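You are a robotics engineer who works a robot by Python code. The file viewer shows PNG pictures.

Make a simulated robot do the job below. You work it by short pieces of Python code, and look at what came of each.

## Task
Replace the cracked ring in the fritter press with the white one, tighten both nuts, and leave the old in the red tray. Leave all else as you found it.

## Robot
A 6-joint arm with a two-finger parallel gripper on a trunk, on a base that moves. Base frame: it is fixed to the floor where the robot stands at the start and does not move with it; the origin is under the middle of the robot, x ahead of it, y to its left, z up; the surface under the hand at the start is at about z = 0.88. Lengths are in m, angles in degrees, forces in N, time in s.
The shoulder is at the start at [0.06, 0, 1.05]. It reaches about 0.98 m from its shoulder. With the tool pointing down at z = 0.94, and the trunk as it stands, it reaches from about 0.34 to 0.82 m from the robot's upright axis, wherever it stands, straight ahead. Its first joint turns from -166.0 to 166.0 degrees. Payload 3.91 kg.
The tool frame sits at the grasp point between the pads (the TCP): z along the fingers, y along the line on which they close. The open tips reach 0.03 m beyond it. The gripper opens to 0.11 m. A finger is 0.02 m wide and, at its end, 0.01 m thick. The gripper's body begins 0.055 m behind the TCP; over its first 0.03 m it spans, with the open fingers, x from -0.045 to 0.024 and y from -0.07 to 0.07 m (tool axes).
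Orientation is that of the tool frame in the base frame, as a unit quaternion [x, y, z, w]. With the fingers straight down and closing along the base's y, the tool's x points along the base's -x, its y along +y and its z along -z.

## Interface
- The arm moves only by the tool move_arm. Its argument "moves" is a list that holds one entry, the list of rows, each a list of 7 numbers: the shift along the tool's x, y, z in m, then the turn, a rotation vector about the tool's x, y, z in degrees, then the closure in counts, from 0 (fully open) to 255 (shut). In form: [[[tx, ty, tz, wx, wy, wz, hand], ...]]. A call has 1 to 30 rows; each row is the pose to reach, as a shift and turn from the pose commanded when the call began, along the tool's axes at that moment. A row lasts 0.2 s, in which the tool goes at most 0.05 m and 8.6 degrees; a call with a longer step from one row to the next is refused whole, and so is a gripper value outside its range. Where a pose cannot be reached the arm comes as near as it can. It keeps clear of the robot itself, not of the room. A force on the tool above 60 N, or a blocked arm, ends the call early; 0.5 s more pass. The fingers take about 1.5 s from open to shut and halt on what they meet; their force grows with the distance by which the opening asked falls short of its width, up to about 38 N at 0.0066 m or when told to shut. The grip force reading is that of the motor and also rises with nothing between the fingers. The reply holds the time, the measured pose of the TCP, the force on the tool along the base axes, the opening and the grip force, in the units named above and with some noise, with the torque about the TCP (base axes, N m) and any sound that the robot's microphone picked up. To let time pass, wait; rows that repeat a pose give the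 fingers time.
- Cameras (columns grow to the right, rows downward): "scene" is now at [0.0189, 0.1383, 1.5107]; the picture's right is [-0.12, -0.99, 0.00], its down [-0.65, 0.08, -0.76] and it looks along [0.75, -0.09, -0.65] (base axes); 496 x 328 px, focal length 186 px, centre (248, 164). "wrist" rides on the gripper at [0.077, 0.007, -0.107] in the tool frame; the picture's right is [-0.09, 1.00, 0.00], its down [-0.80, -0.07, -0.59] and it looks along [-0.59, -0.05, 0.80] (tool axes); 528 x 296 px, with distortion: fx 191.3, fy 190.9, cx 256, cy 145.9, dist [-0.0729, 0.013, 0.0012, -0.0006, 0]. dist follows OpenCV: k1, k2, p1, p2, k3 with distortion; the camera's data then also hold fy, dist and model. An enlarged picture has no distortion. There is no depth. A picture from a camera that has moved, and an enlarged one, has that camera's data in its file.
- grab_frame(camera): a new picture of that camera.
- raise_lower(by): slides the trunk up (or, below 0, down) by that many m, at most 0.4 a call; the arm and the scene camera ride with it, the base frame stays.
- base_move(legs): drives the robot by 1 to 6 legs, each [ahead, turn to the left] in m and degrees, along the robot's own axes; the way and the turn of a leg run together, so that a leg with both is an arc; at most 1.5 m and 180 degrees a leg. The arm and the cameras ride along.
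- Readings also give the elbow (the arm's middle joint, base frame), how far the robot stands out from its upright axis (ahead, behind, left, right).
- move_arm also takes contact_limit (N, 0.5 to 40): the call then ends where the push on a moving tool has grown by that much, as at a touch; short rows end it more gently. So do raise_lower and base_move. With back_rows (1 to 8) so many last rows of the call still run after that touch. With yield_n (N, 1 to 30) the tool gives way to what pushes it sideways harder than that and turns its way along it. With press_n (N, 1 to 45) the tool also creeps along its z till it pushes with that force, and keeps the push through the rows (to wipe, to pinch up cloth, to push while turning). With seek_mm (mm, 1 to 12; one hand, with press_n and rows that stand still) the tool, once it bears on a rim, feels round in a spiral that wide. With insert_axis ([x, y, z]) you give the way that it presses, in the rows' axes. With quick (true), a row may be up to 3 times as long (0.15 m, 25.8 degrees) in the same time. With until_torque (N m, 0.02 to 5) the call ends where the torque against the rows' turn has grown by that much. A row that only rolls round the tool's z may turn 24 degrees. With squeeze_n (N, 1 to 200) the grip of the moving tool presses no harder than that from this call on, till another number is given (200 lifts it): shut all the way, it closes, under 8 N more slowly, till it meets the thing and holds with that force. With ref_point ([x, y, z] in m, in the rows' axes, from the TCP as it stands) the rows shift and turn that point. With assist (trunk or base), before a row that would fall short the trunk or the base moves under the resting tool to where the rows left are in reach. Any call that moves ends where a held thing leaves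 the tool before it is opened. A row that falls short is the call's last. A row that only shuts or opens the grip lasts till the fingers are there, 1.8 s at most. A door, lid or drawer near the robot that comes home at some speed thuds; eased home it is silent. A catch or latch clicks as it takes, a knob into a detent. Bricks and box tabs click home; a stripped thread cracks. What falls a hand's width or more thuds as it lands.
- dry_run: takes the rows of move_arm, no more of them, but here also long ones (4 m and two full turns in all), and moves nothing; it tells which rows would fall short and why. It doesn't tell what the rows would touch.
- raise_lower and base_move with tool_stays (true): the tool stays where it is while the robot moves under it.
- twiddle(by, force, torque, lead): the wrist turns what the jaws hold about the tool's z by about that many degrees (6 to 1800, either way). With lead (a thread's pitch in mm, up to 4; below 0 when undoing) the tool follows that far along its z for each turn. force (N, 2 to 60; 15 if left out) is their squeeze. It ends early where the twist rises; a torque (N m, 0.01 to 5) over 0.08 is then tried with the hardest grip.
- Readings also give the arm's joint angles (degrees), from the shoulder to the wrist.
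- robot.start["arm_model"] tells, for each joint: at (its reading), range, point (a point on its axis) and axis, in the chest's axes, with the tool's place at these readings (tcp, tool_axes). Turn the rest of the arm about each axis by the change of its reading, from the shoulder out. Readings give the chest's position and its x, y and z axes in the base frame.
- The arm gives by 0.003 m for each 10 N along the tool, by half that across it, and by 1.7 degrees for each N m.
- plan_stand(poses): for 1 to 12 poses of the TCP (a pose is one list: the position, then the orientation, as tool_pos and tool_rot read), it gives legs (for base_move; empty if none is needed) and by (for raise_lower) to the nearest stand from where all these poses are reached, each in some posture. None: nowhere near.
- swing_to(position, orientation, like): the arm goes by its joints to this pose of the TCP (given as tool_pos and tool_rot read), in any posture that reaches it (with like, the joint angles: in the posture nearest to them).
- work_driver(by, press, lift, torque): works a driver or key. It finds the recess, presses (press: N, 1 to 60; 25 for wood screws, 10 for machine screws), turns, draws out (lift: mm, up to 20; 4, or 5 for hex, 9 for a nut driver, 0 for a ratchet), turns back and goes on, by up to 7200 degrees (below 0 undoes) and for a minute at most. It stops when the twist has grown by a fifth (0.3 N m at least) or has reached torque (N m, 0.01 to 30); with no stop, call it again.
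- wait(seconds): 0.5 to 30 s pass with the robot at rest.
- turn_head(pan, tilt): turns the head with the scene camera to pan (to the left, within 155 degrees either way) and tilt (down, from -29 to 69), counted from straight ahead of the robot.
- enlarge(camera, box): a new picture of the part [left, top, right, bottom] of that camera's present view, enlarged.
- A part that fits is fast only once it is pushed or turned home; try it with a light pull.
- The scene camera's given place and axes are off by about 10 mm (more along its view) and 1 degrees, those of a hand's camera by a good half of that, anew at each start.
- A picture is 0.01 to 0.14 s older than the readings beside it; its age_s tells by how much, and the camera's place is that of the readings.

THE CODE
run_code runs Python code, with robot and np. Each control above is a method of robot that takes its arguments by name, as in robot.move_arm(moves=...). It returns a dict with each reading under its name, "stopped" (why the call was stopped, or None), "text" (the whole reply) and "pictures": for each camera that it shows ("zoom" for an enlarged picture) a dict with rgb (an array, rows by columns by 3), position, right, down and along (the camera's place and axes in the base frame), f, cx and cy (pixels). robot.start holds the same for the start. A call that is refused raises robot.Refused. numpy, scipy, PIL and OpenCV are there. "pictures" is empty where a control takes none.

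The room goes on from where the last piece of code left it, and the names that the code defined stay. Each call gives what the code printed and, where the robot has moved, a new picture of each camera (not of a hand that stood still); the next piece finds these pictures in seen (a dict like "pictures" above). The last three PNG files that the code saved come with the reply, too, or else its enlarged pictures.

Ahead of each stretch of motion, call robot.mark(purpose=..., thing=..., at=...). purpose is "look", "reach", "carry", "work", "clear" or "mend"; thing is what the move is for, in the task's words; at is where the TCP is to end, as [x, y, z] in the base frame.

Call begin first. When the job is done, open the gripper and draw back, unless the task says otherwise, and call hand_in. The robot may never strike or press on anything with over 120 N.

Request:
begin()

```text
The code runs in /workdir/runs/start0.
time: 0.0
tool_pos: [0.3926, -0.287, 1.1378]
tool_rot: [0.0, 1.0, 0.0, 0.0]
wrist_force: [0.0, -0.8, 0.7]
moment: [-0.04, 0.02, 0.03]
width: 0.1098
grasp_force: 0.1
joint angles: [40.7, 6.2, 0.0, 105.3, 0.0, 68.5, -40.7]
elbow: [0.1209, -0.0511, 1.4448]
trunk travel left (down, up): [-0.475, 0.135]
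robot x, y, heading: [-0.0001, -0.0024, -0.1]
stands out: [0.448, 0.26, 0.263, 0.356]
chest position: [-0.0003, -0.0002, 1.0496]
chest axes: [[1.0, 0.0001, -0.0001], [-0.0001, 1.0, 0.0], [0.0001, 0.0, 1.0]]
head pan, tilt: [-7.0, 40.6]
at 0 s; pictures: scene, wrist
```

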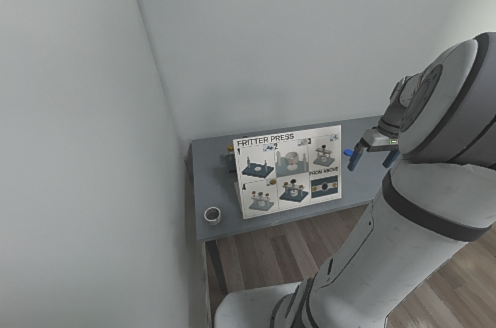

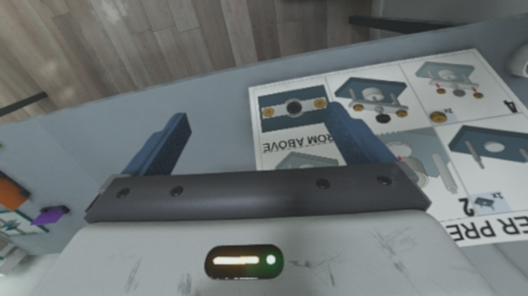

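```python
from PIL import Image
print(robot.start.keys())
print(robot.start['arm_model'])
r=robot.enlarge(camera='scene', box=[225,115,355,225])
print(r['text'])
print({k:v for k,v in r['pictures']['zoom'].items() if k!='rgb'}, r['pictures']['zoom']['rgb'].shape)
r=robot.enlarge(camera='wrist', box=[240,40,528,250])
```

```text
dict_keys(['stopped', 'text', 'time', 'tool_pos', 'tool_rot', 'wrist_force', 'moment', 'width', 'grasp_force', 'joint angles', 'elbow', 'trunk travel left (down, up)', 'robot x, y, heading', 'stands out', 'chest position', 'chest axes', 'head pan, tilt', 'pictures', 'arm_model'])
{'at': [40.72, 6.22, 0.0, 105.26, -0.01, 68.51, -40.72], 'range': [[-164.0, 164.0], [-84.0, 118.0], [0.0, 0.0], [2.0, 147.0], [-164.0, 164.0], [-115.0, 115.0], [-172.0, 172.0]], 'point': [[0.0599, 0.0, -0.1598], [0.0599, 0.0, 0.0002], [0.0698, -0.0085, 0.1195], [0.1212, -0.0528, 0.3937], [0.2152, -0.1337, 0.3855], [0.3927, -0.2864, 0.2934], [0.3927, -0.2865, 0.2234]], 'axis': [[0.0001, 0.0, -1.0], [0.6524, 0.7579, 0.0], [0.0, 0.0, 0.0], [0.6524, 0.7579, 0.0], [0.7052, -0.6071, -0.3662], [0.6524, 0.7579, -0.0001], [0.0, -0.0001, -1.0]], 'slides': [False, False, False, False, False, False, False], 'tcp': [0.3927, -0.2865, 0.0884], 'tool_axes': [[-1.0, 0.0, 0.0], [0.0, 1.0, -0.0001], [0.0, -0.0001, -1.0]]}
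2.98 times; it has an f, cx and cy of its own
{'position': array([0.0189, 0.1383, 1.5107]), 'right': array([-0.1218, -0.9926,  0.    ]), 'down': array([-0.6458,  0.0793, -0.7594]), 'along': array([ 0.7537, -0.0925, -0.6507]), 'f': 553.1, 'cx': 122.8, 'cy': 146.1, 'age_s': 0.034} (328, 496, 3)
at 0 s; pictures: 002_zoom.png, 003_zoom.png
```

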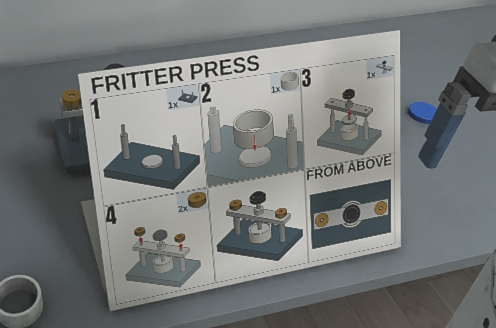

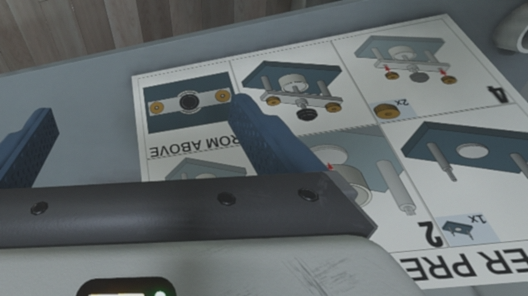

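```python
def Z(cam,box,name=None,scale=2):
    r=robot.enlarge(camera=cam, box=box)
    p=r['pictures']['zoom']
    if name:
        im=Image.fromarray(p['rgb'].astype(np.uint8))
        im=im.resize((im.width*scale,im.height*scale),Image.LANCZOS); im.save(name)
    return p
a=Z('scene',[232,135,312,188],'a.png')
b=Z('scene',[290,125,350,175],'b.png')
c=Z('scene',[238,170,318,220],'c.png')
```

```text
at 0 s; pictures: a.png, b.png, c.png
```

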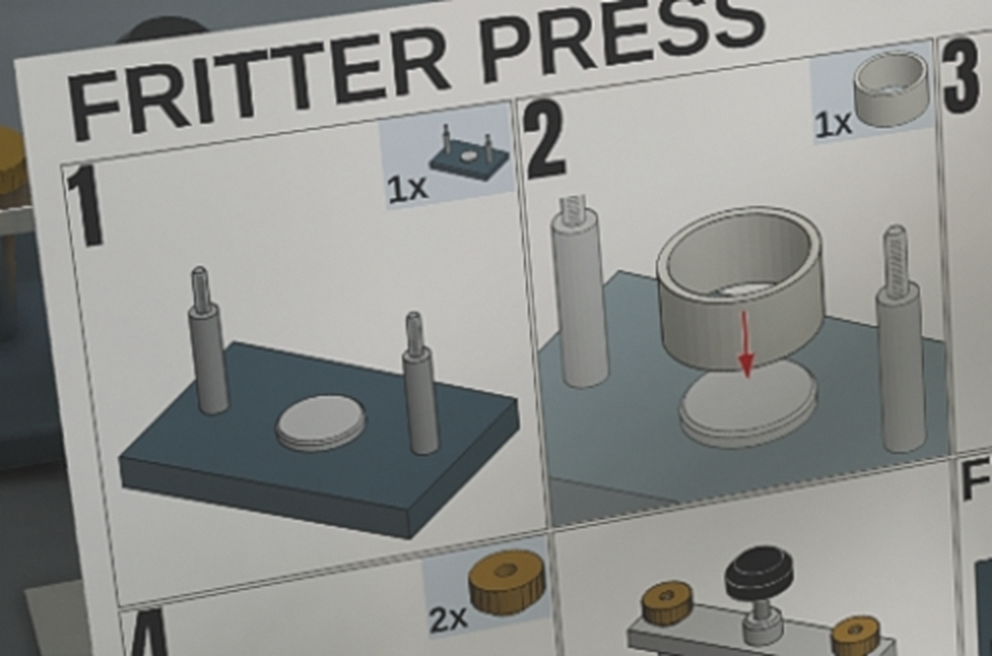

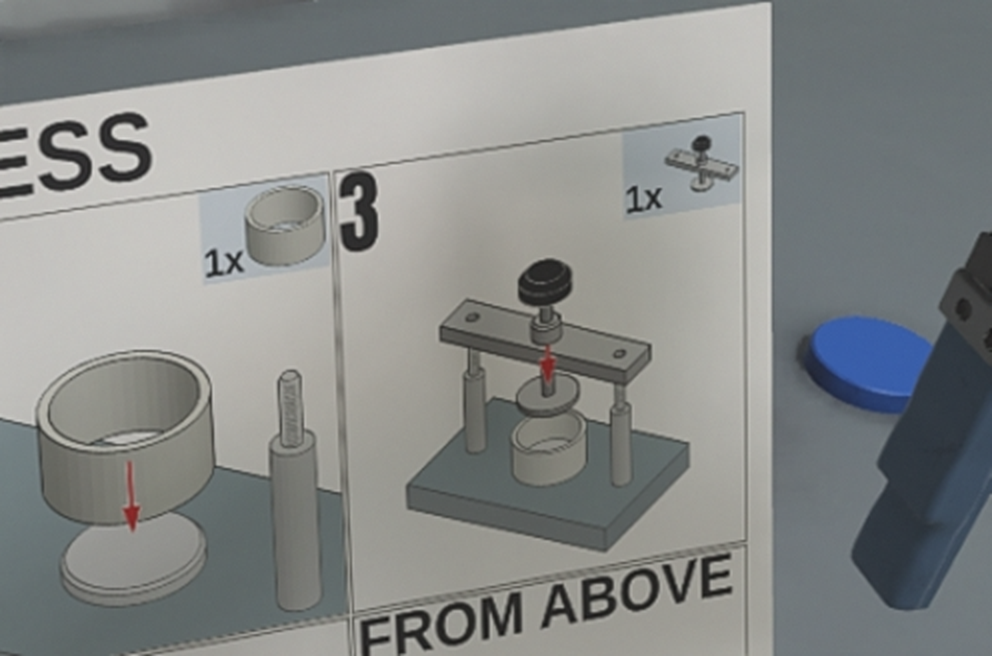

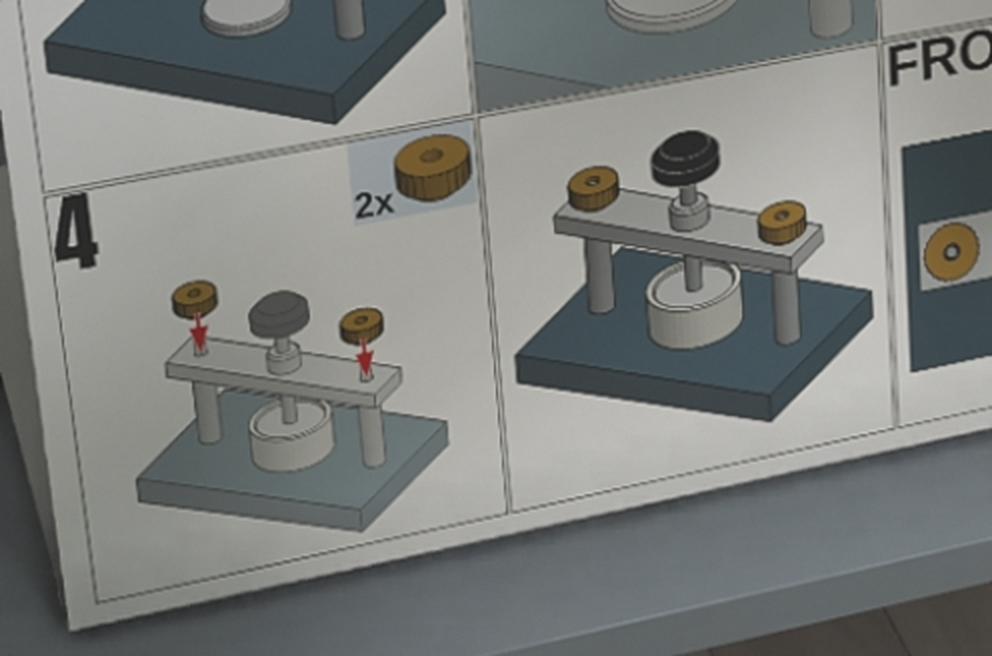

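```python
a=Z('scene',[180,125,280,235],'a.png')
b=Z('scene',[330,80,496,220],'b.png')
c=Z('wrist',[0,130,130,296],'c.png')
def ray(p,u,v):
    d=np.array(p['along'])+np.array(p['right'])*(u-p['cx'])/p['f']+np.array(p['down'])*(v-p['cy'])/p.get('fy',p['f'])
    return d/np.linalg.norm(d)
def hit(p,u,v,z):
    d=ray(p,u,v); o=np.array(p['position']); return o+d*(z-o[2])/d[2]
s=robot.start['pictures']['scene']
for uv in [(196,240),(188,141),(212,218),(243,220),(341,198),(350,153),(370,203),(375,115)]:
    print(uv,hit(s,*uv,0.88).round(3))
w=robot.start['pictures']['wrist']
print({k:v for k,v in w.items() if k!='rgb'})
```

```text
(196, 240) [0.362 0.281 0.88 ]
(188, 141) [1.008 0.386 0.88 ]
(212, 218) [0.445 0.227 0.88 ]
(243, 220) [0.422 0.108 0.88 ]
(341, 198) [ 0.477 -0.321  0.88 ]
(350, 153) [ 0.774 -0.531  0.88 ]
(370, 203) [ 0.437 -0.429  0.88 ]
(375, 115) [ 1.197 -0.973  0.88 ]
{'position': array([ 0.3152, -0.2801,  1.247 ]), 'right': array([0.0872, 0.9962, 0.0013]), 'down': array([ 0.8013, -0.071 ,  0.5941]), 'along': array([ 0.5919, -0.0508, -0.8044]), 'f': 191.3, 'cx': 256.0, 'cy': 145.9, 'fy': 190.9, 'dist': array([-0.0729,  0.013 ,  0.0012, -0.0006,  0.    ]), 'model': 'radial', 'age_s': 0.018}
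at 0 s; pictures: a.png, b.png, c.png
```

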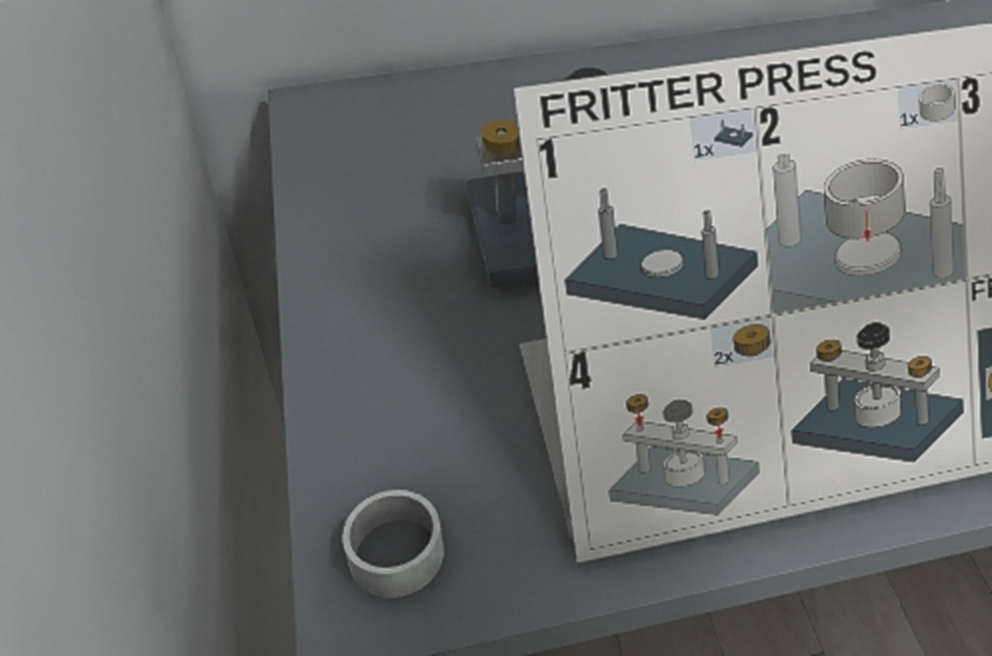

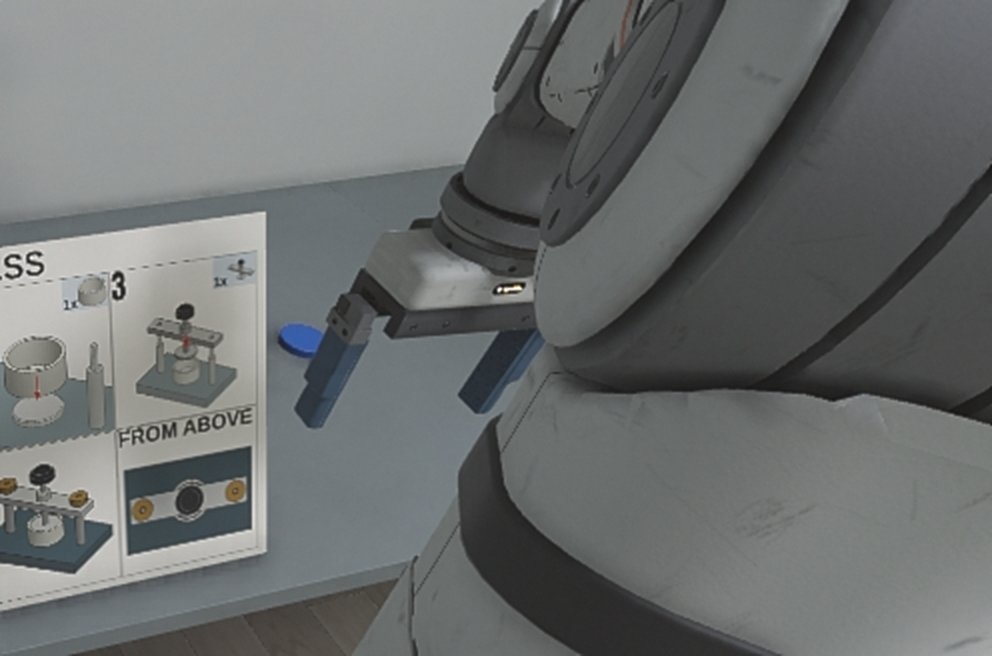

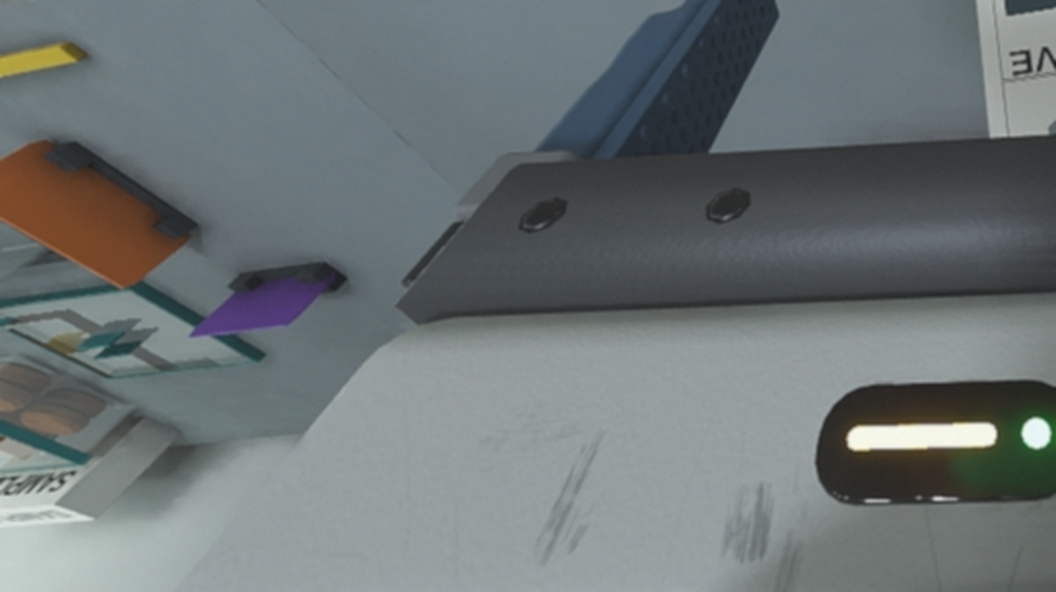

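```python
import cv2
from scipy.spatial.transform import Rotation as R, Slerp
from scipy.optimize import least_squares
def ray(p,u,v):
    if p.get('dist') is not None:
        K=np.array([[p['f'],0,p['cx']],[0,p.get('fy',p['f']),p['cy']],[0,0,1]])
        x,y=cv2.undistortPointsIter(np.array([[[u,v]]],float),K,np.array(p['dist']),None,None,(3,100,1e-9))[0,0]
    else:
        x=(u-p['cx'])/p['f']; y=(v-p['cy'])/p.get('fy',p['f'])
    d=np.array(p['along'])+np.array(p['right'])*x+np.array(p['down'])*y
    return d/np.linalg.norm(d)
def tri(*obs):
    A=np.zeros((3,3));b=np.zeros(3)
    for p,u,v in obs:
        d=ray(p,u,v);M=np.eye(3)-np.outer(d,d);A+=M;b+=M@np.array(p['position'])
    X=np.linalg.solve(A,b)
    res=[np.linalg.norm(np.cross(X-np.array(p['position']),ray(p,u,v))) for p,u,v in obs]
    return X.round(4),np.round(res,4)
print('BL',tri((s,243.5,219),(w,475,48)))
print('BR',tri((s,341.5,198),(w,248,87)))
# card: top corners by rectangle constraint
BL=hit(s,243.5,219,0.88);BR=hit(s,341.5,198,0.88)
e=(BR-BL)/np.linalg.norm(BR-BL);o=s['position']
for B,uv in ((BL,(233,139.5)),(BR,(341,125))):
    d=ray(s,*uv);t=((B-o)@e)/(d@e);print(B,o+t*d)
print('back foot',hit(a,522/2,342/2,0.88))
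print('press corner',hit(a,490/2,287/2,0.88),hit(a,467/2,180/2,0.90),'nut',hit(a,501/2,131/2,1.0))
print('ring',hit(a,392/2,532/2,0.91))
```

```text
BL (array([0.3985, 0.1044, 0.9044]), array([0.0102, 0.0102]))
BR (array([ 0.4378, -0.2984,  0.9187]), array([0.011, 0.011]))
[0.42588048 0.10596161 0.88      ] [0.57259654 0.12348674 1.15167545]
[ 0.47717172 -0.3234359   0.88      ] [ 0.62512935 -0.30576246  1.1513565 ]
back foot [0.62613126 0.12820541 0.88      ]
press corner [0.69211634 0.15035793 0.88      ] [0.81326603 0.16425647 0.9       ] nut [0.74351113 0.13135598 1.        ]
ring [0.44136926 0.22154242 0.91      ]
at 0 s; pictures: none, as the robot has not moved
```

```python
robot.mark(purpose='reach',thing='fritter press',at=[0.393,-0.287,1.27])
r=robot.raise_lower(by=0.13)
print(r['text'])
a=Z('scene',[190,125,380,240],'a.png')
```

```text
time: 2.1
tool_pos: [0.3938, -0.2856, 1.2676]
tool_rot: [0.0, 1.0, 0.0, 0.0]
wrist_force: [-1.6, -0.6, -0.1]
moment: [-0.01, -0.02, 0.0]
width: 0.1098
grasp_force: 0.0
joint angles: [40.7, 6.3, 0.0, 105.3, 0.0, 68.4, -40.7]
elbow: [0.1235, -0.0547, 1.5742]
trunk travel left (down, up): [-0.605, 0.005]
robot x, y, heading: [-0.0001, -0.0024, -0.1]
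stands out: [0.448, 0.26, 0.263, 0.356]
chest position: [0.0006, 0.0009, 1.1798]
chest axes: [[1.0, 0.0001, -0.0001], [-0.0001, 1.0, 0.0], [0.0001, 0.0, 1.0]]
head pan, tilt: [-7.0, 40.6]
at 2 s; pictures: scene, wrist, a.png
```

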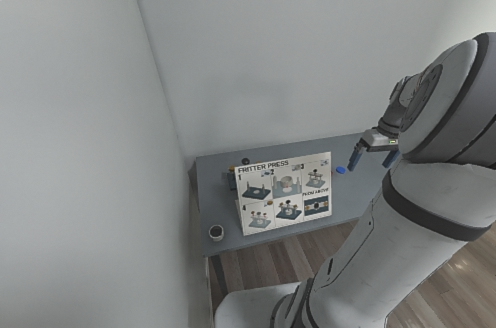

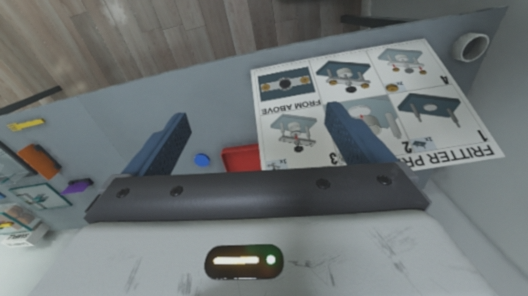

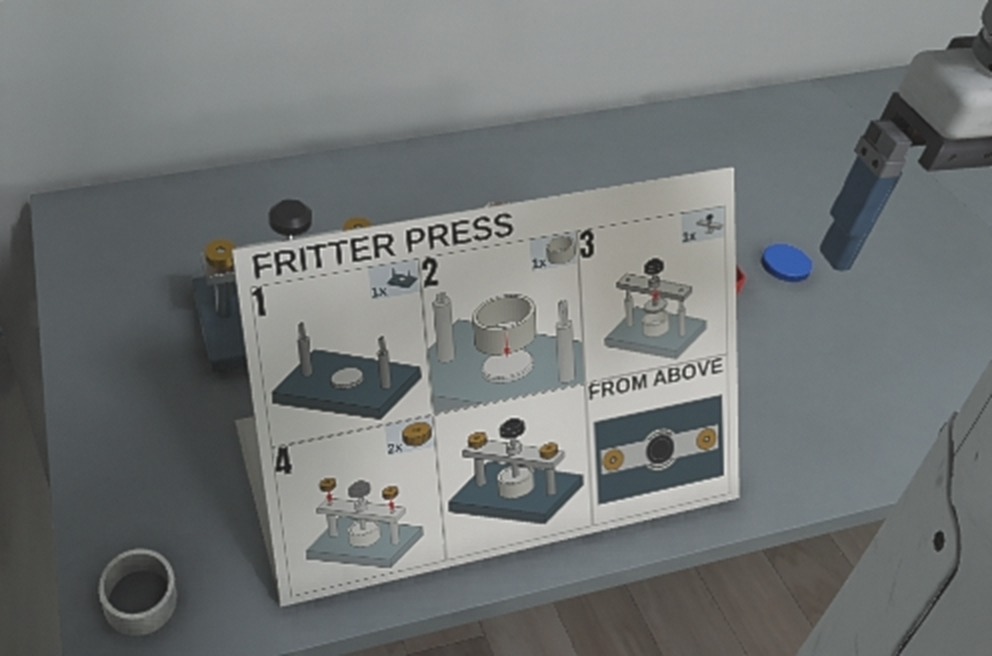

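```python
s1=seen['scene'];w1=seen['wrist']
A1=Z('scene',[215,145,298,200],'a.png')
B1=Z('wrist',[400,0,528,72],'b.png')
C1=Z('wrist',[180,30,528,200],'c.png')
print(tri((s,233,139.5),(s1,234.5,166)), tri((s1,234.5,166),(w1,505,157)))
print(tri((w,475,48),(w1,425,39)),tri((w,248,87),(w1,250,68)))
```

```text
(array([0.5997, 0.1231, 1.1341]), array([0.0004, 0.0004])) (array([0.5481, 0.124 , 1.1623]), array([0.0126, 0.0126]))
(array([0.396 , 0.1252, 0.8772]), array([0.0011, 0.0011])) (array([ 0.4275, -0.3032,  0.9195]), array([0.0002, 0.0002]))
at 2 s; pictures: a.png, b.png, c.png
```

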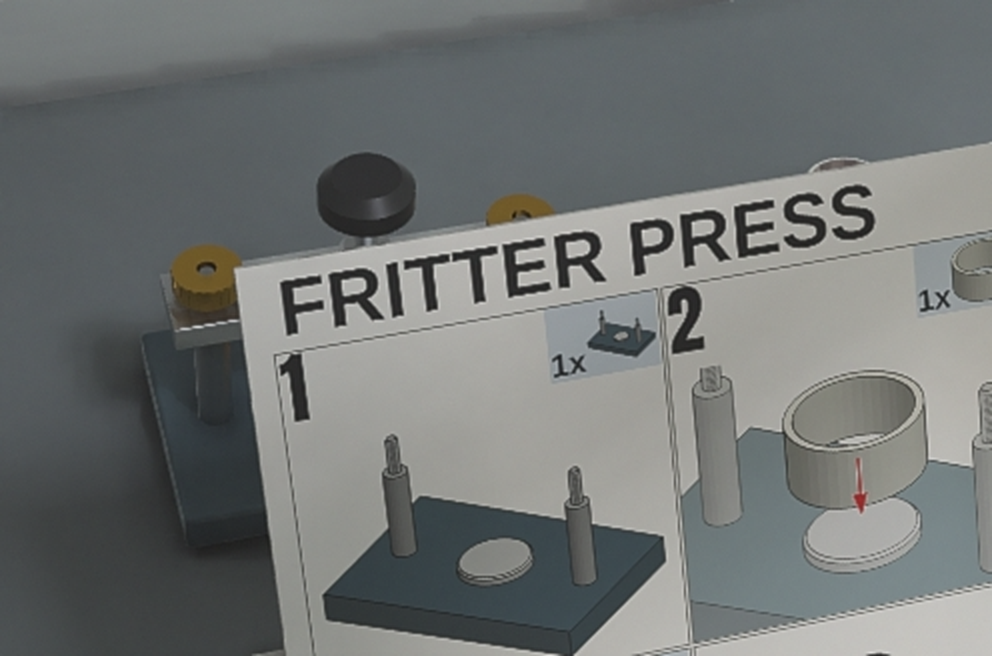

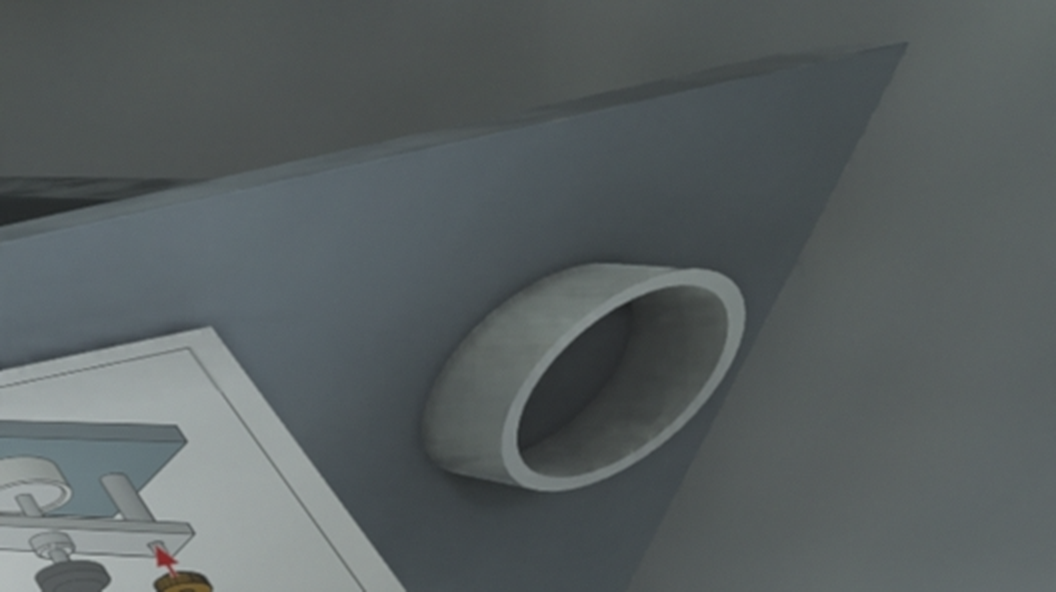

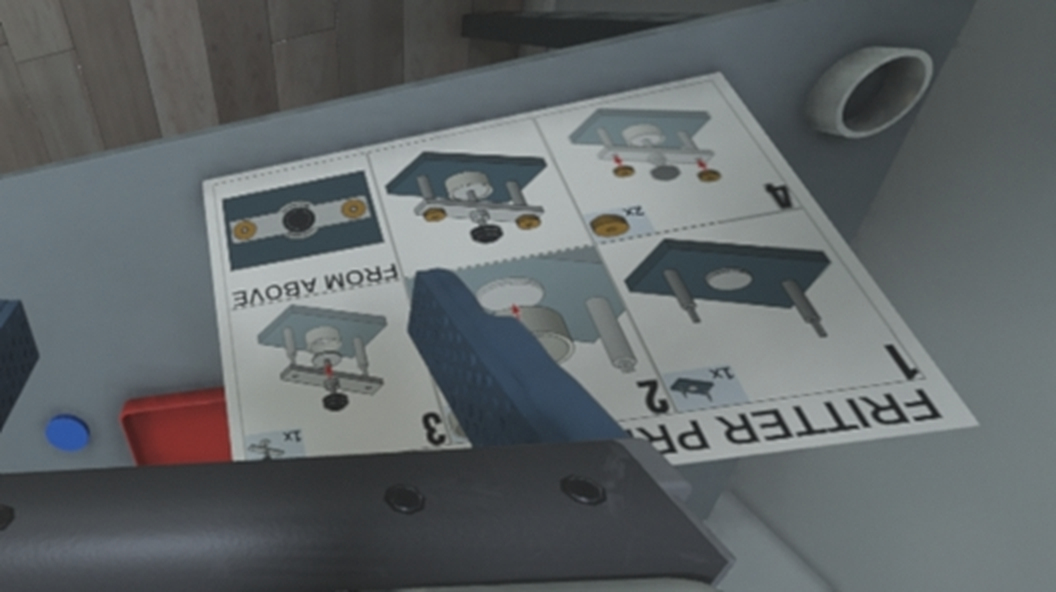

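```python
a=Z('scene',[160,220,323,328],'a.png')
d=ray(s1,214.5,320);o=s1['position'];t=(0.263-o[1])/d[1];P=o+t*d;print('base left',P)
print('front',hit(s1,240,289,P[2]),hit(s1,290,283,P[2]))
print('leg foot',hit(s1,226,293,0.0), 'table corner',hit(s1,202.5,256,0.88),hit(s1,358,218,0.88),hit(s1,195,158,0.88))
print('wall foot',hit(s1,213,320,0),hit(s1,210,262,0))
for n,uv,z in (('nutL',(206,268),1.0),('nutR',(521,215),1.0),('knob',(366,172),1.04)):
    print(n,hit(A1,uv[0]/2,uv[1]/2,z))
print('tray corner',hit(C1,122/2,402/2,0.9))
```

```text
base left [0.20797615 0.263      0.59295434]
front [0.31077846 0.14171344 0.59295434] [ 0.30608992 -0.10688919  0.59295434]
leg foot [0.46299989 0.25014691 0.        ] table corner [0.36194833 0.27923106 0.88      ] [ 0.44952356 -0.43569922  0.88      ] [1.00203024 0.36738626 0.88      ]
wall foot [0.31619745 0.34374102 0.        ] [0.70125743 0.3765064  0.        ]
nutL [0.74338147 0.13223312 1.        ]
nutR [ 0.76192123 -0.00978764  1.        ]
knob [0.75182007 0.06084023 1.04      ]
tray corner [ 0.66842267 -0.41954706  0.9       ]
at 2 s; pictures: a.png
```

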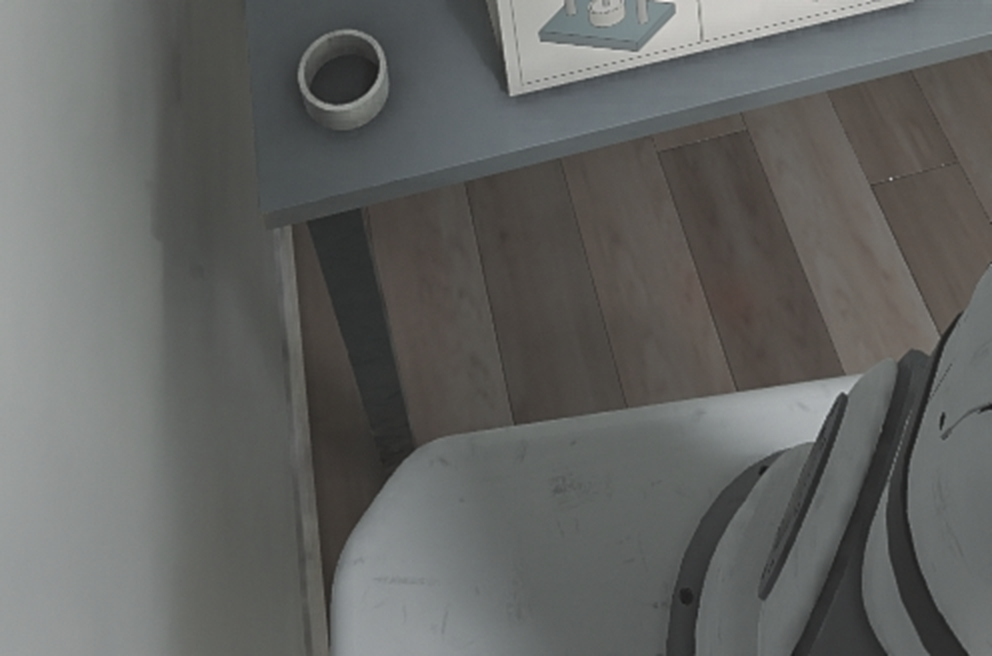

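```python
for x in (0.8,0.86,0.9,0.95):
    r=robot.plan_stand(poses=[[x,0.06,0.95,0,1,0,0],[x,0.06,1.25,0,1,0,0],[0.44,0.22,0.92,0,1,0,0],[0.74,-0.33,0.93,0,1,0,0]])
    print(x,r['text'])
```

```text
0.8 legs: [[0.0, -18.4], [0.2372, 0.0], [0.0, 18.4]]
by: 0.0
0.86 legs: [[0.0, -18.4], [0.2372, 0.0], [0.0, 18.4]]
by: 0.0
0.9 legs: [[0.0, -18.4], [0.2372, 0.0], [0.0, 18.4]]
by: 0.0
0.95 legs: [[0.0, -18.4], [0.2372, 0.0], [0.0, 18.4]]
by: 0.0
at 2 s; pictures: scene, wrist
```

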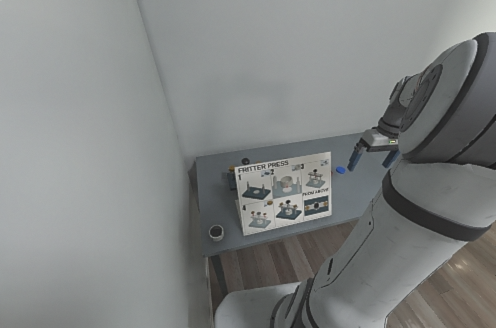

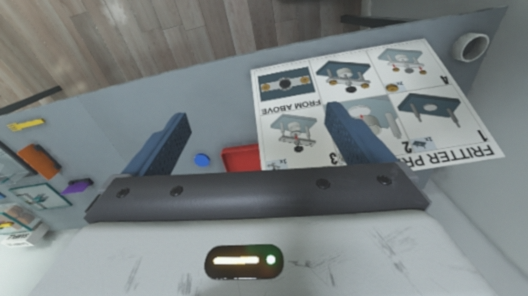

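```python
robot.mark(purpose='reach',thing='fritter press',at=[0.519,-0.286,1.268])
r=robot.base_move(legs=[[0.125,0]])
print(r['text'])
```

```text
time: 7.7
tool_pos: [0.5002, -0.287, 1.2687]
tool_rot: [0.0, 1.0, 0.0, 0.0]
wrist_force: [0.4, -0.5, -0.7]
moment: [0.02, -0.02, 0.03]
width: 0.1098
grasp_force: 0.1
joint angles: [40.7, 6.2, 0.0, 105.3, 0.0, 68.5, -40.7]
elbow: [0.2266, -0.0527, 1.5725]
trunk travel left (down, up): [-0.605, 0.005]
robot x, y, heading: [0.1052, -0.0016, -0.3]
stands out: [0.448, 0.26, 0.263, 0.356]
chest position: [0.1082, 0.0006, 1.1806]
chest axes: [[1.0, 0.0001, -0.0001], [-0.0001, 1.0, 0.0], [0.0001, 0.0, 1.0]]
head pan, tilt: [-7.0, 40.6]
stops so far: 1
stopped in leg 1: the robot was blocked (the scanner: something stands in the base's way); the commanded pose is now the measured one
at 8 s; pictures: scene, wrist
```

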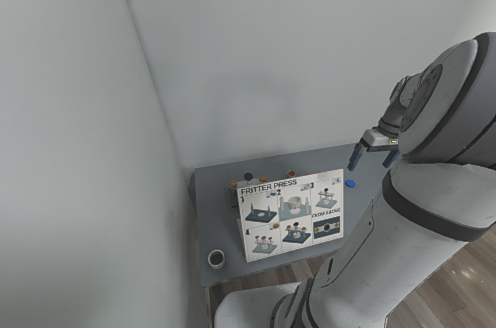

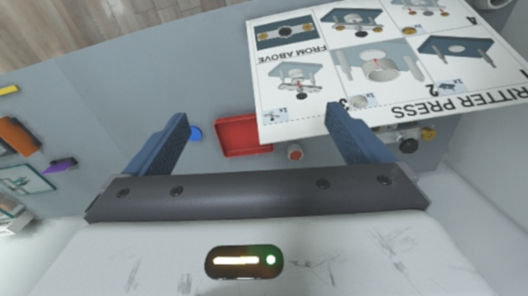

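```python
s2=seen['scene'];w2=seen['wrist']
A2=Z('scene',[220,155,303,210],'a.png')
B2=Z('wrist',[360,110,448,160],'b.png')
C2=Z('wrist',[180,90,330,175],'c.png')
print('TL',tri((s2,236.5,187.5),(w2,528,92)),tri((s,233,139.5),(s1,234.5,166),(s2,236.5,187.5)))
print('TR',tri((s2,343.5,169),(w2,259.5,144)),tri((s,341,125),(s1,331,152),(s2,343.5,169)))
```

```text
TL (array([0.5594, 0.1206, 1.1348]), array([0.0201, 0.0201])) (array([0.5701, 0.1241, 1.1552]), array([0.0017, 0.0036, 0.002 ]))
TR (array([ 0.5889, -0.2859,  1.1641]), array([0.0113, 0.0113])) (array([ 0.6058, -0.2908,  1.1631]), array([0.0007, 0.0008, 0.001 ]))
at 8 s; pictures: a.png, b.png, c.png
```

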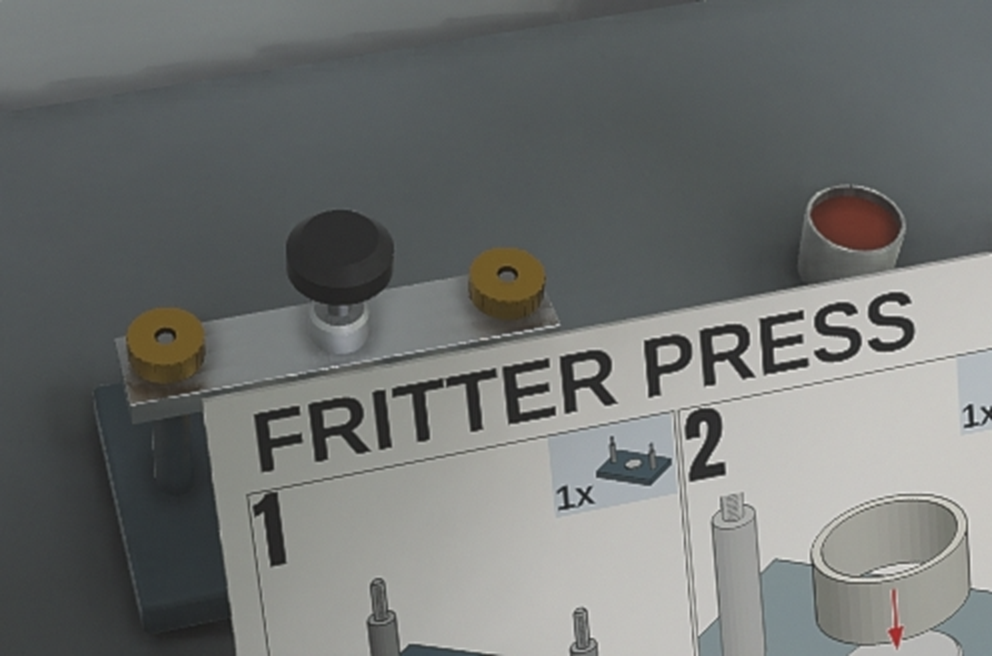

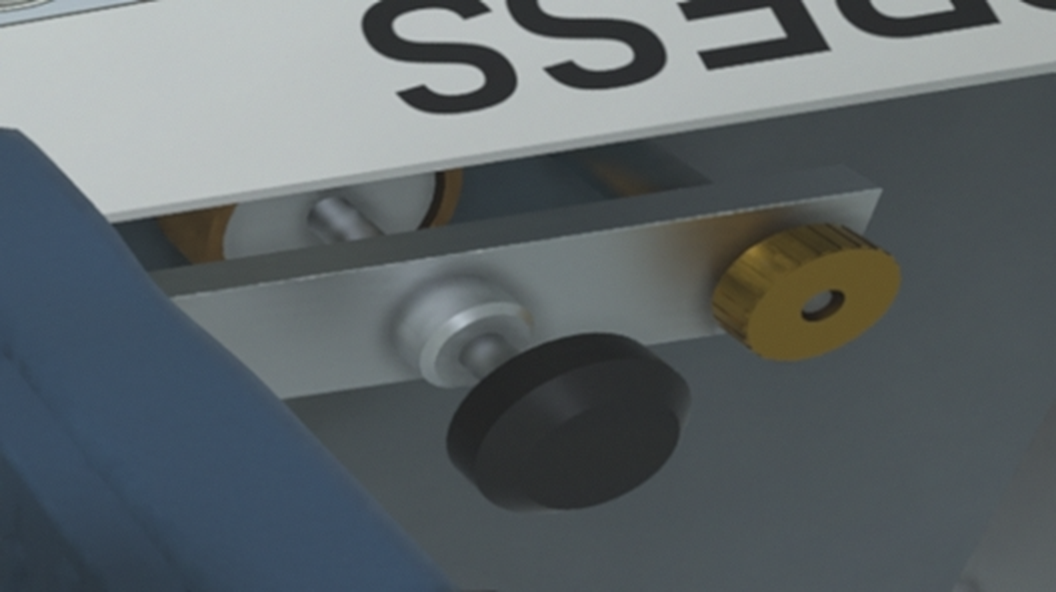

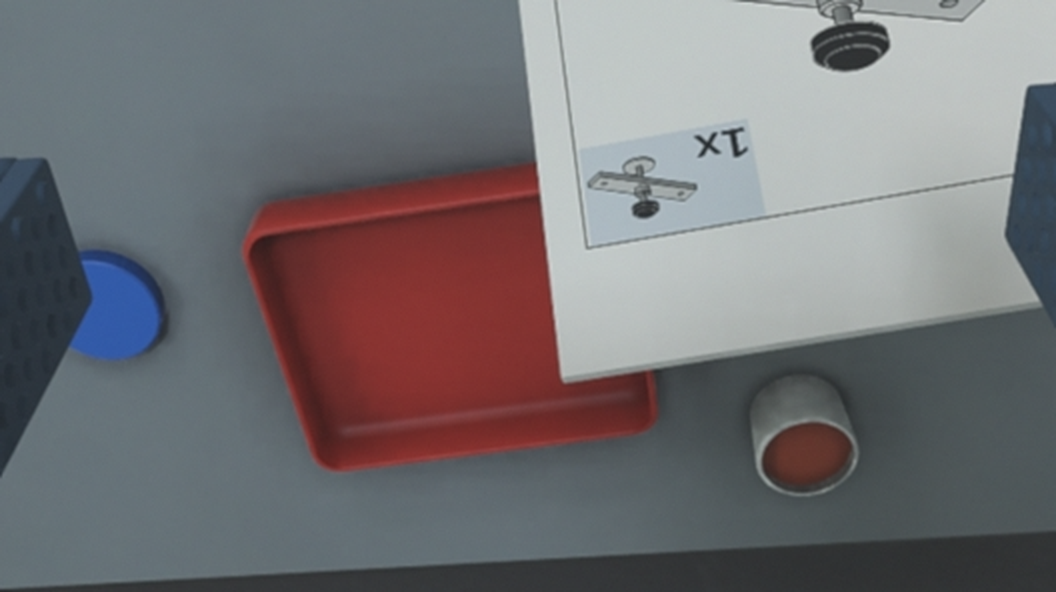

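```python
for i in range(3):
    r=robot.grab_frame(camera='wrist'); p=r['pictures']['wrist']
    print(list(r.keys()),r['text'],p['position'],p['along'],p['right'])
print('nutL',tri((A2,165/2,335/2),(B2,823/2,305/2)),tri((A2,165/2,335/2),(A1,103,134)))
print('knob',tri((A2,339/2,237/2),(B2,594/2,445/2)),tri((A2,339/2,237/2),(A1,366/2,176/2)))
print('nutR',tri((A2,507/2,273/2),(A1,521/2,216/2)))
for uv in [(245,240),(325,470),(655,425)]: print('tray',hit(C2,uv[0]/2,uv[1]/2,0.905))
print('tin',tri((A2,855/2,219/2),(C2,806/2,455/2)))
```

```text
['stopped', 'text', 'taken', 'pictures'] taken [ 0.4231 -0.2798  1.3751] [ 0.5917 -0.0524 -0.8044] [8.850e-02 9.961e-01 2.000e-04]
['stopped', 'text', 'taken', 'pictures'] taken [ 0.4231 -0.2798  1.3751] [ 0.5917 -0.0524 -0.8044] [8.850e-02 9.961e-01 2.000e-04]
['stopped', 'text', 'taken', 'pictures'] taken [ 0.4231 -0.2798  1.3751] [ 0.5917 -0.0524 -0.8044] [8.850e-02 9.961e-01 2.000e-04]
nutL (array([0.7132, 0.1298, 1.0087]), array([0.0121, 0.0121])) (array([0.7098, 0.132 , 1.0297]), array([0.0005, 0.0005]))
knob (array([0.7209, 0.0611, 1.0441]), array([0.0134, 0.0134])) (array([0.7166, 0.0644, 1.0668]), array([0.0001, 0.0001]))
nutR (array([ 0.726 , -0.0027,  1.0305]), array([0.0001, 0.0001]))
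tray [ 0.68171481 -0.42216072  0.905     ]
tray [ 0.80629488 -0.41191874  0.905     ]
tray [ 0.79327915 -0.25736456  0.905     ]
tin (array([ 0.8124, -0.1891,  0.9353]), array([0.0161, 0.0161]))
at 8 s; pictures: none, as the robot has not moved
```

```python
from scipy.interpolate import CubicSpline, PchipInterpolator
R0=R.from_quat([0,1,0,0])
def RY(yaw): return R.from_euler('z',yaw,degrees=True)*R0
def camR(p):
    M=np.array([p['right'],p['down'],p['along']]).T
    U,_,Vt=np.linalg.svd(M); return U@Vt
Rtc=R0.as_matrix().T@camR(w)      # nominal camera in tool
ttc=np.array([0.0773,0.0067,-0.1073])
def true_pose():
    p=robot.grab_frame(camera='wrist')['pictures']['wrist']
    Rt=camR(p)@Rtc.T
    return np.array(p['position'])-Rt@ttc,R.from_matrix(Rt)
def pose_of(p):
    Rt=camR(p)@Rtc.T
    return np.array(p['position'])-Rt@ttc,R.from_matrix(Rt)
def ypr(Rt): return (Rt*R0.inv()).as_euler('ZYX',degrees=True).round(2)
print(pose_of(w)[0],pose_of(w1)[0],pose_of(w2)[0],ypr(pose_of(w2)[1]))
class C: pass
C.P,C.R=true_pose(); C.h=0
LOG=[]
def cnt(wd): return float(np.clip(255*(1-wd/0.11),0,255))
def rows_for(poses):
    out=[]
    for P,Rt,h in poses:
        out.append([*map(float,C.R.inv().apply(np.array(P)-C.P)),*map(float,(C.R.inv()*Rt).as_rotvec(degrees=True)),float(h)])
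    return out
def short(r):
    return {k:r.get(k) for k in ('stopped','time','tool_pos','wrist_force','moment','width','grasp_force','joint angles')}
def send(poses,**kw):
    r=robot.move_arm(moves=[rows_for(poses)],**kw)
    P,Rt=true_pose()
    if r['stopped'] or 'press_n' in kw or 'yield_n' in kw: C.P,C.R=P,Rt
    else: C.P,C.R=np.array(poses[-1][0],float),poses[-1][1]
    C.h=poses[-1][2]
    LOG.append((r['tool_pos'],P,Rt))
    skip=('elbow','trunk travel','robot x','stands out','chest','head pan','tool_rot')
    print('\n'.join(l for l in r['text'].split('\n') if not l.startswith(skip)))
    print('TRUE',P.round(4),ypr(Rt),'CMD',C.P.round(4))
    return r
def path(pts,Rend=None,h=None,v=0.04,wmax=8.0,blend=0.04,rspan=(0,1),hspan=(0,1),nmin=3):
    """smooth path from the commanded pose through corner points (rounded), eased at both ends"""
    pts=[C.P]+[np.array(p,float) for p in pts]
    dense=[pts[0]]
    for i in range(1,len(pts)-1):
        a,b,c=pts[i-1],pts[i],pts[i+1]
        bl=blend[i-1] if np.ndim(blend) else blend
        la=min(bl,np.linalg.norm(b-a)*(1 if i==1 else .5));lc=min(bl,np.linalg.norm(c-b)*(1 if i==len(pts)-2 else .5))
        p0=b+(a-b)/np.linalg.norm(a-b)*la;p2=b+(c-b)/np.linalg.norm(c-b)*lc
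        for t in np.linspace(0,1,15): dense.append((1-t)**2*p0+2*t*(1-t)*b+t*t*p2)
    dense.append(pts[-1]);dense=np.array(dense)
    S=np.r_[0,np.cumsum(np.linalg.norm(np.diff(dense,axis=0),axis=1)+1e-9)]
    Rend=C.R if Rend is None else Rend; h=C.h if h is None else h
    rv=(C.R.inv()*Rend).as_rotvec()
    for n in range(nmin,31):
        k=np.arange(n)+0.5; ramp=max(1.0,min(3,n/3))
        sp=np.minimum(1,np.minimum(k,n-k)/ramp); u=np.cumsum(sp)/sp.sum()
        ur=np.clip((u-rspan[0])/(rspan[1]-rspan[0]),0,1)
        if np.diff(np.r_[0,u]).max()*S[-1]<=v and np.diff(np.r_[0,ur]).max()*np.degrees(np.linalg.norm(rv))<=wmax: break
    else: raise Exception('too long')
    uh=np.clip((u-hspan[0])/(hspan[1]-hspan[0]),0,1)
    return [(np.array([np.interp(ui*S[-1],S,dense[:,j]) for j in range(3)]),C.R*R.from_rotvec(rv*a),C.h+(h-C.h)*b) for ui,a,b in zip(u,ur,uh)]
ps=path([[0.70,-0.03,1.265]],RY(0),cnt(0.075))
print(len(ps),robot.dry_run(moves=[rows_for(ps)])['text'])
robot.mark(purpose='reach',thing='right nut',at=[0.70,-0.03,1.265])
r=send(ps)
```

```text
[ 0.3925 -0.2868  1.1397] [ 0.39263429 -0.28660909  1.26903158] [ 0.50037648 -0.28671483  1.26779669] [-0.07  0.01 -0.06]
12 every row is in reach
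time: 10.4
tool_pos: [0.6992, -0.029, 1.2652]
wrist_force: [0.5, 0.3, 0.9]
moment: [0.03, 0.05, 0.02]
width: 0.0751
grasp_force: 0.2
joint angles: [3.2, 19.4, 0.0, 88.0, -0.2, 72.6, -3.0]
joints allow a turn about the tool's z of: [170.0, -160.0]
stops so far: 1
TRUE [ 0.7003 -0.03    1.2661] [-0.07 -0.12 -0.21] CMD [ 0.7   -0.03   1.265]
at 10 s; pictures: scene, wrist
```

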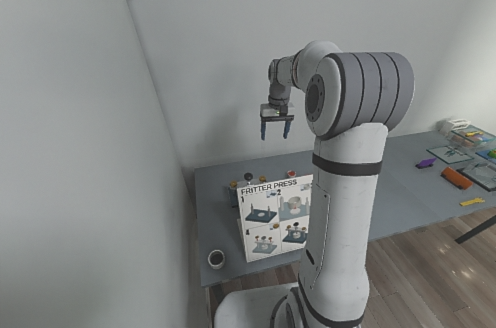

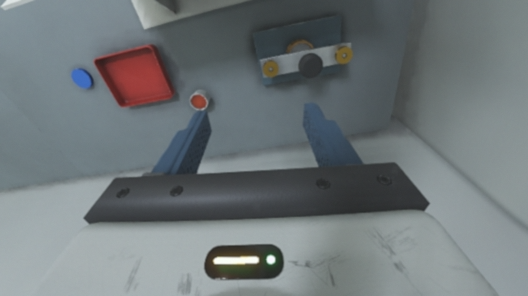

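```python
s3=seen['scene'];w3=seen['wrist']
print(r['tool_rot'],r['pictures'].keys(),[pose_of(x)[0] for x in (w3,)], r['chest position'])
A3=Z('wrist',[240,10,380,90],'a.png')
print(pose_of(A3)[0],ypr(pose_of(A3)[1]),A3['f'],A3['cx'],A3['cy'])
B3=Z('wrist',[60,0,280,125],'b.png')
C3=Z('wrist',[160,85,360,185],'c.png')
S3=Z('scene',[235,95,318,150])
```

```text
[0.001, 1.0, -0.001, 0.0] dict_keys([]) [array([ 0.70031849, -0.02997887,  1.26608876])] [0.1084, 0.0007, 1.1806]
[ 0.70031849 -0.02997887  1.26608876] [-0.07 -0.12 -0.21] 632.6 71.7 482.7
at 10 s; pictures: a.png, b.png, c.png
```

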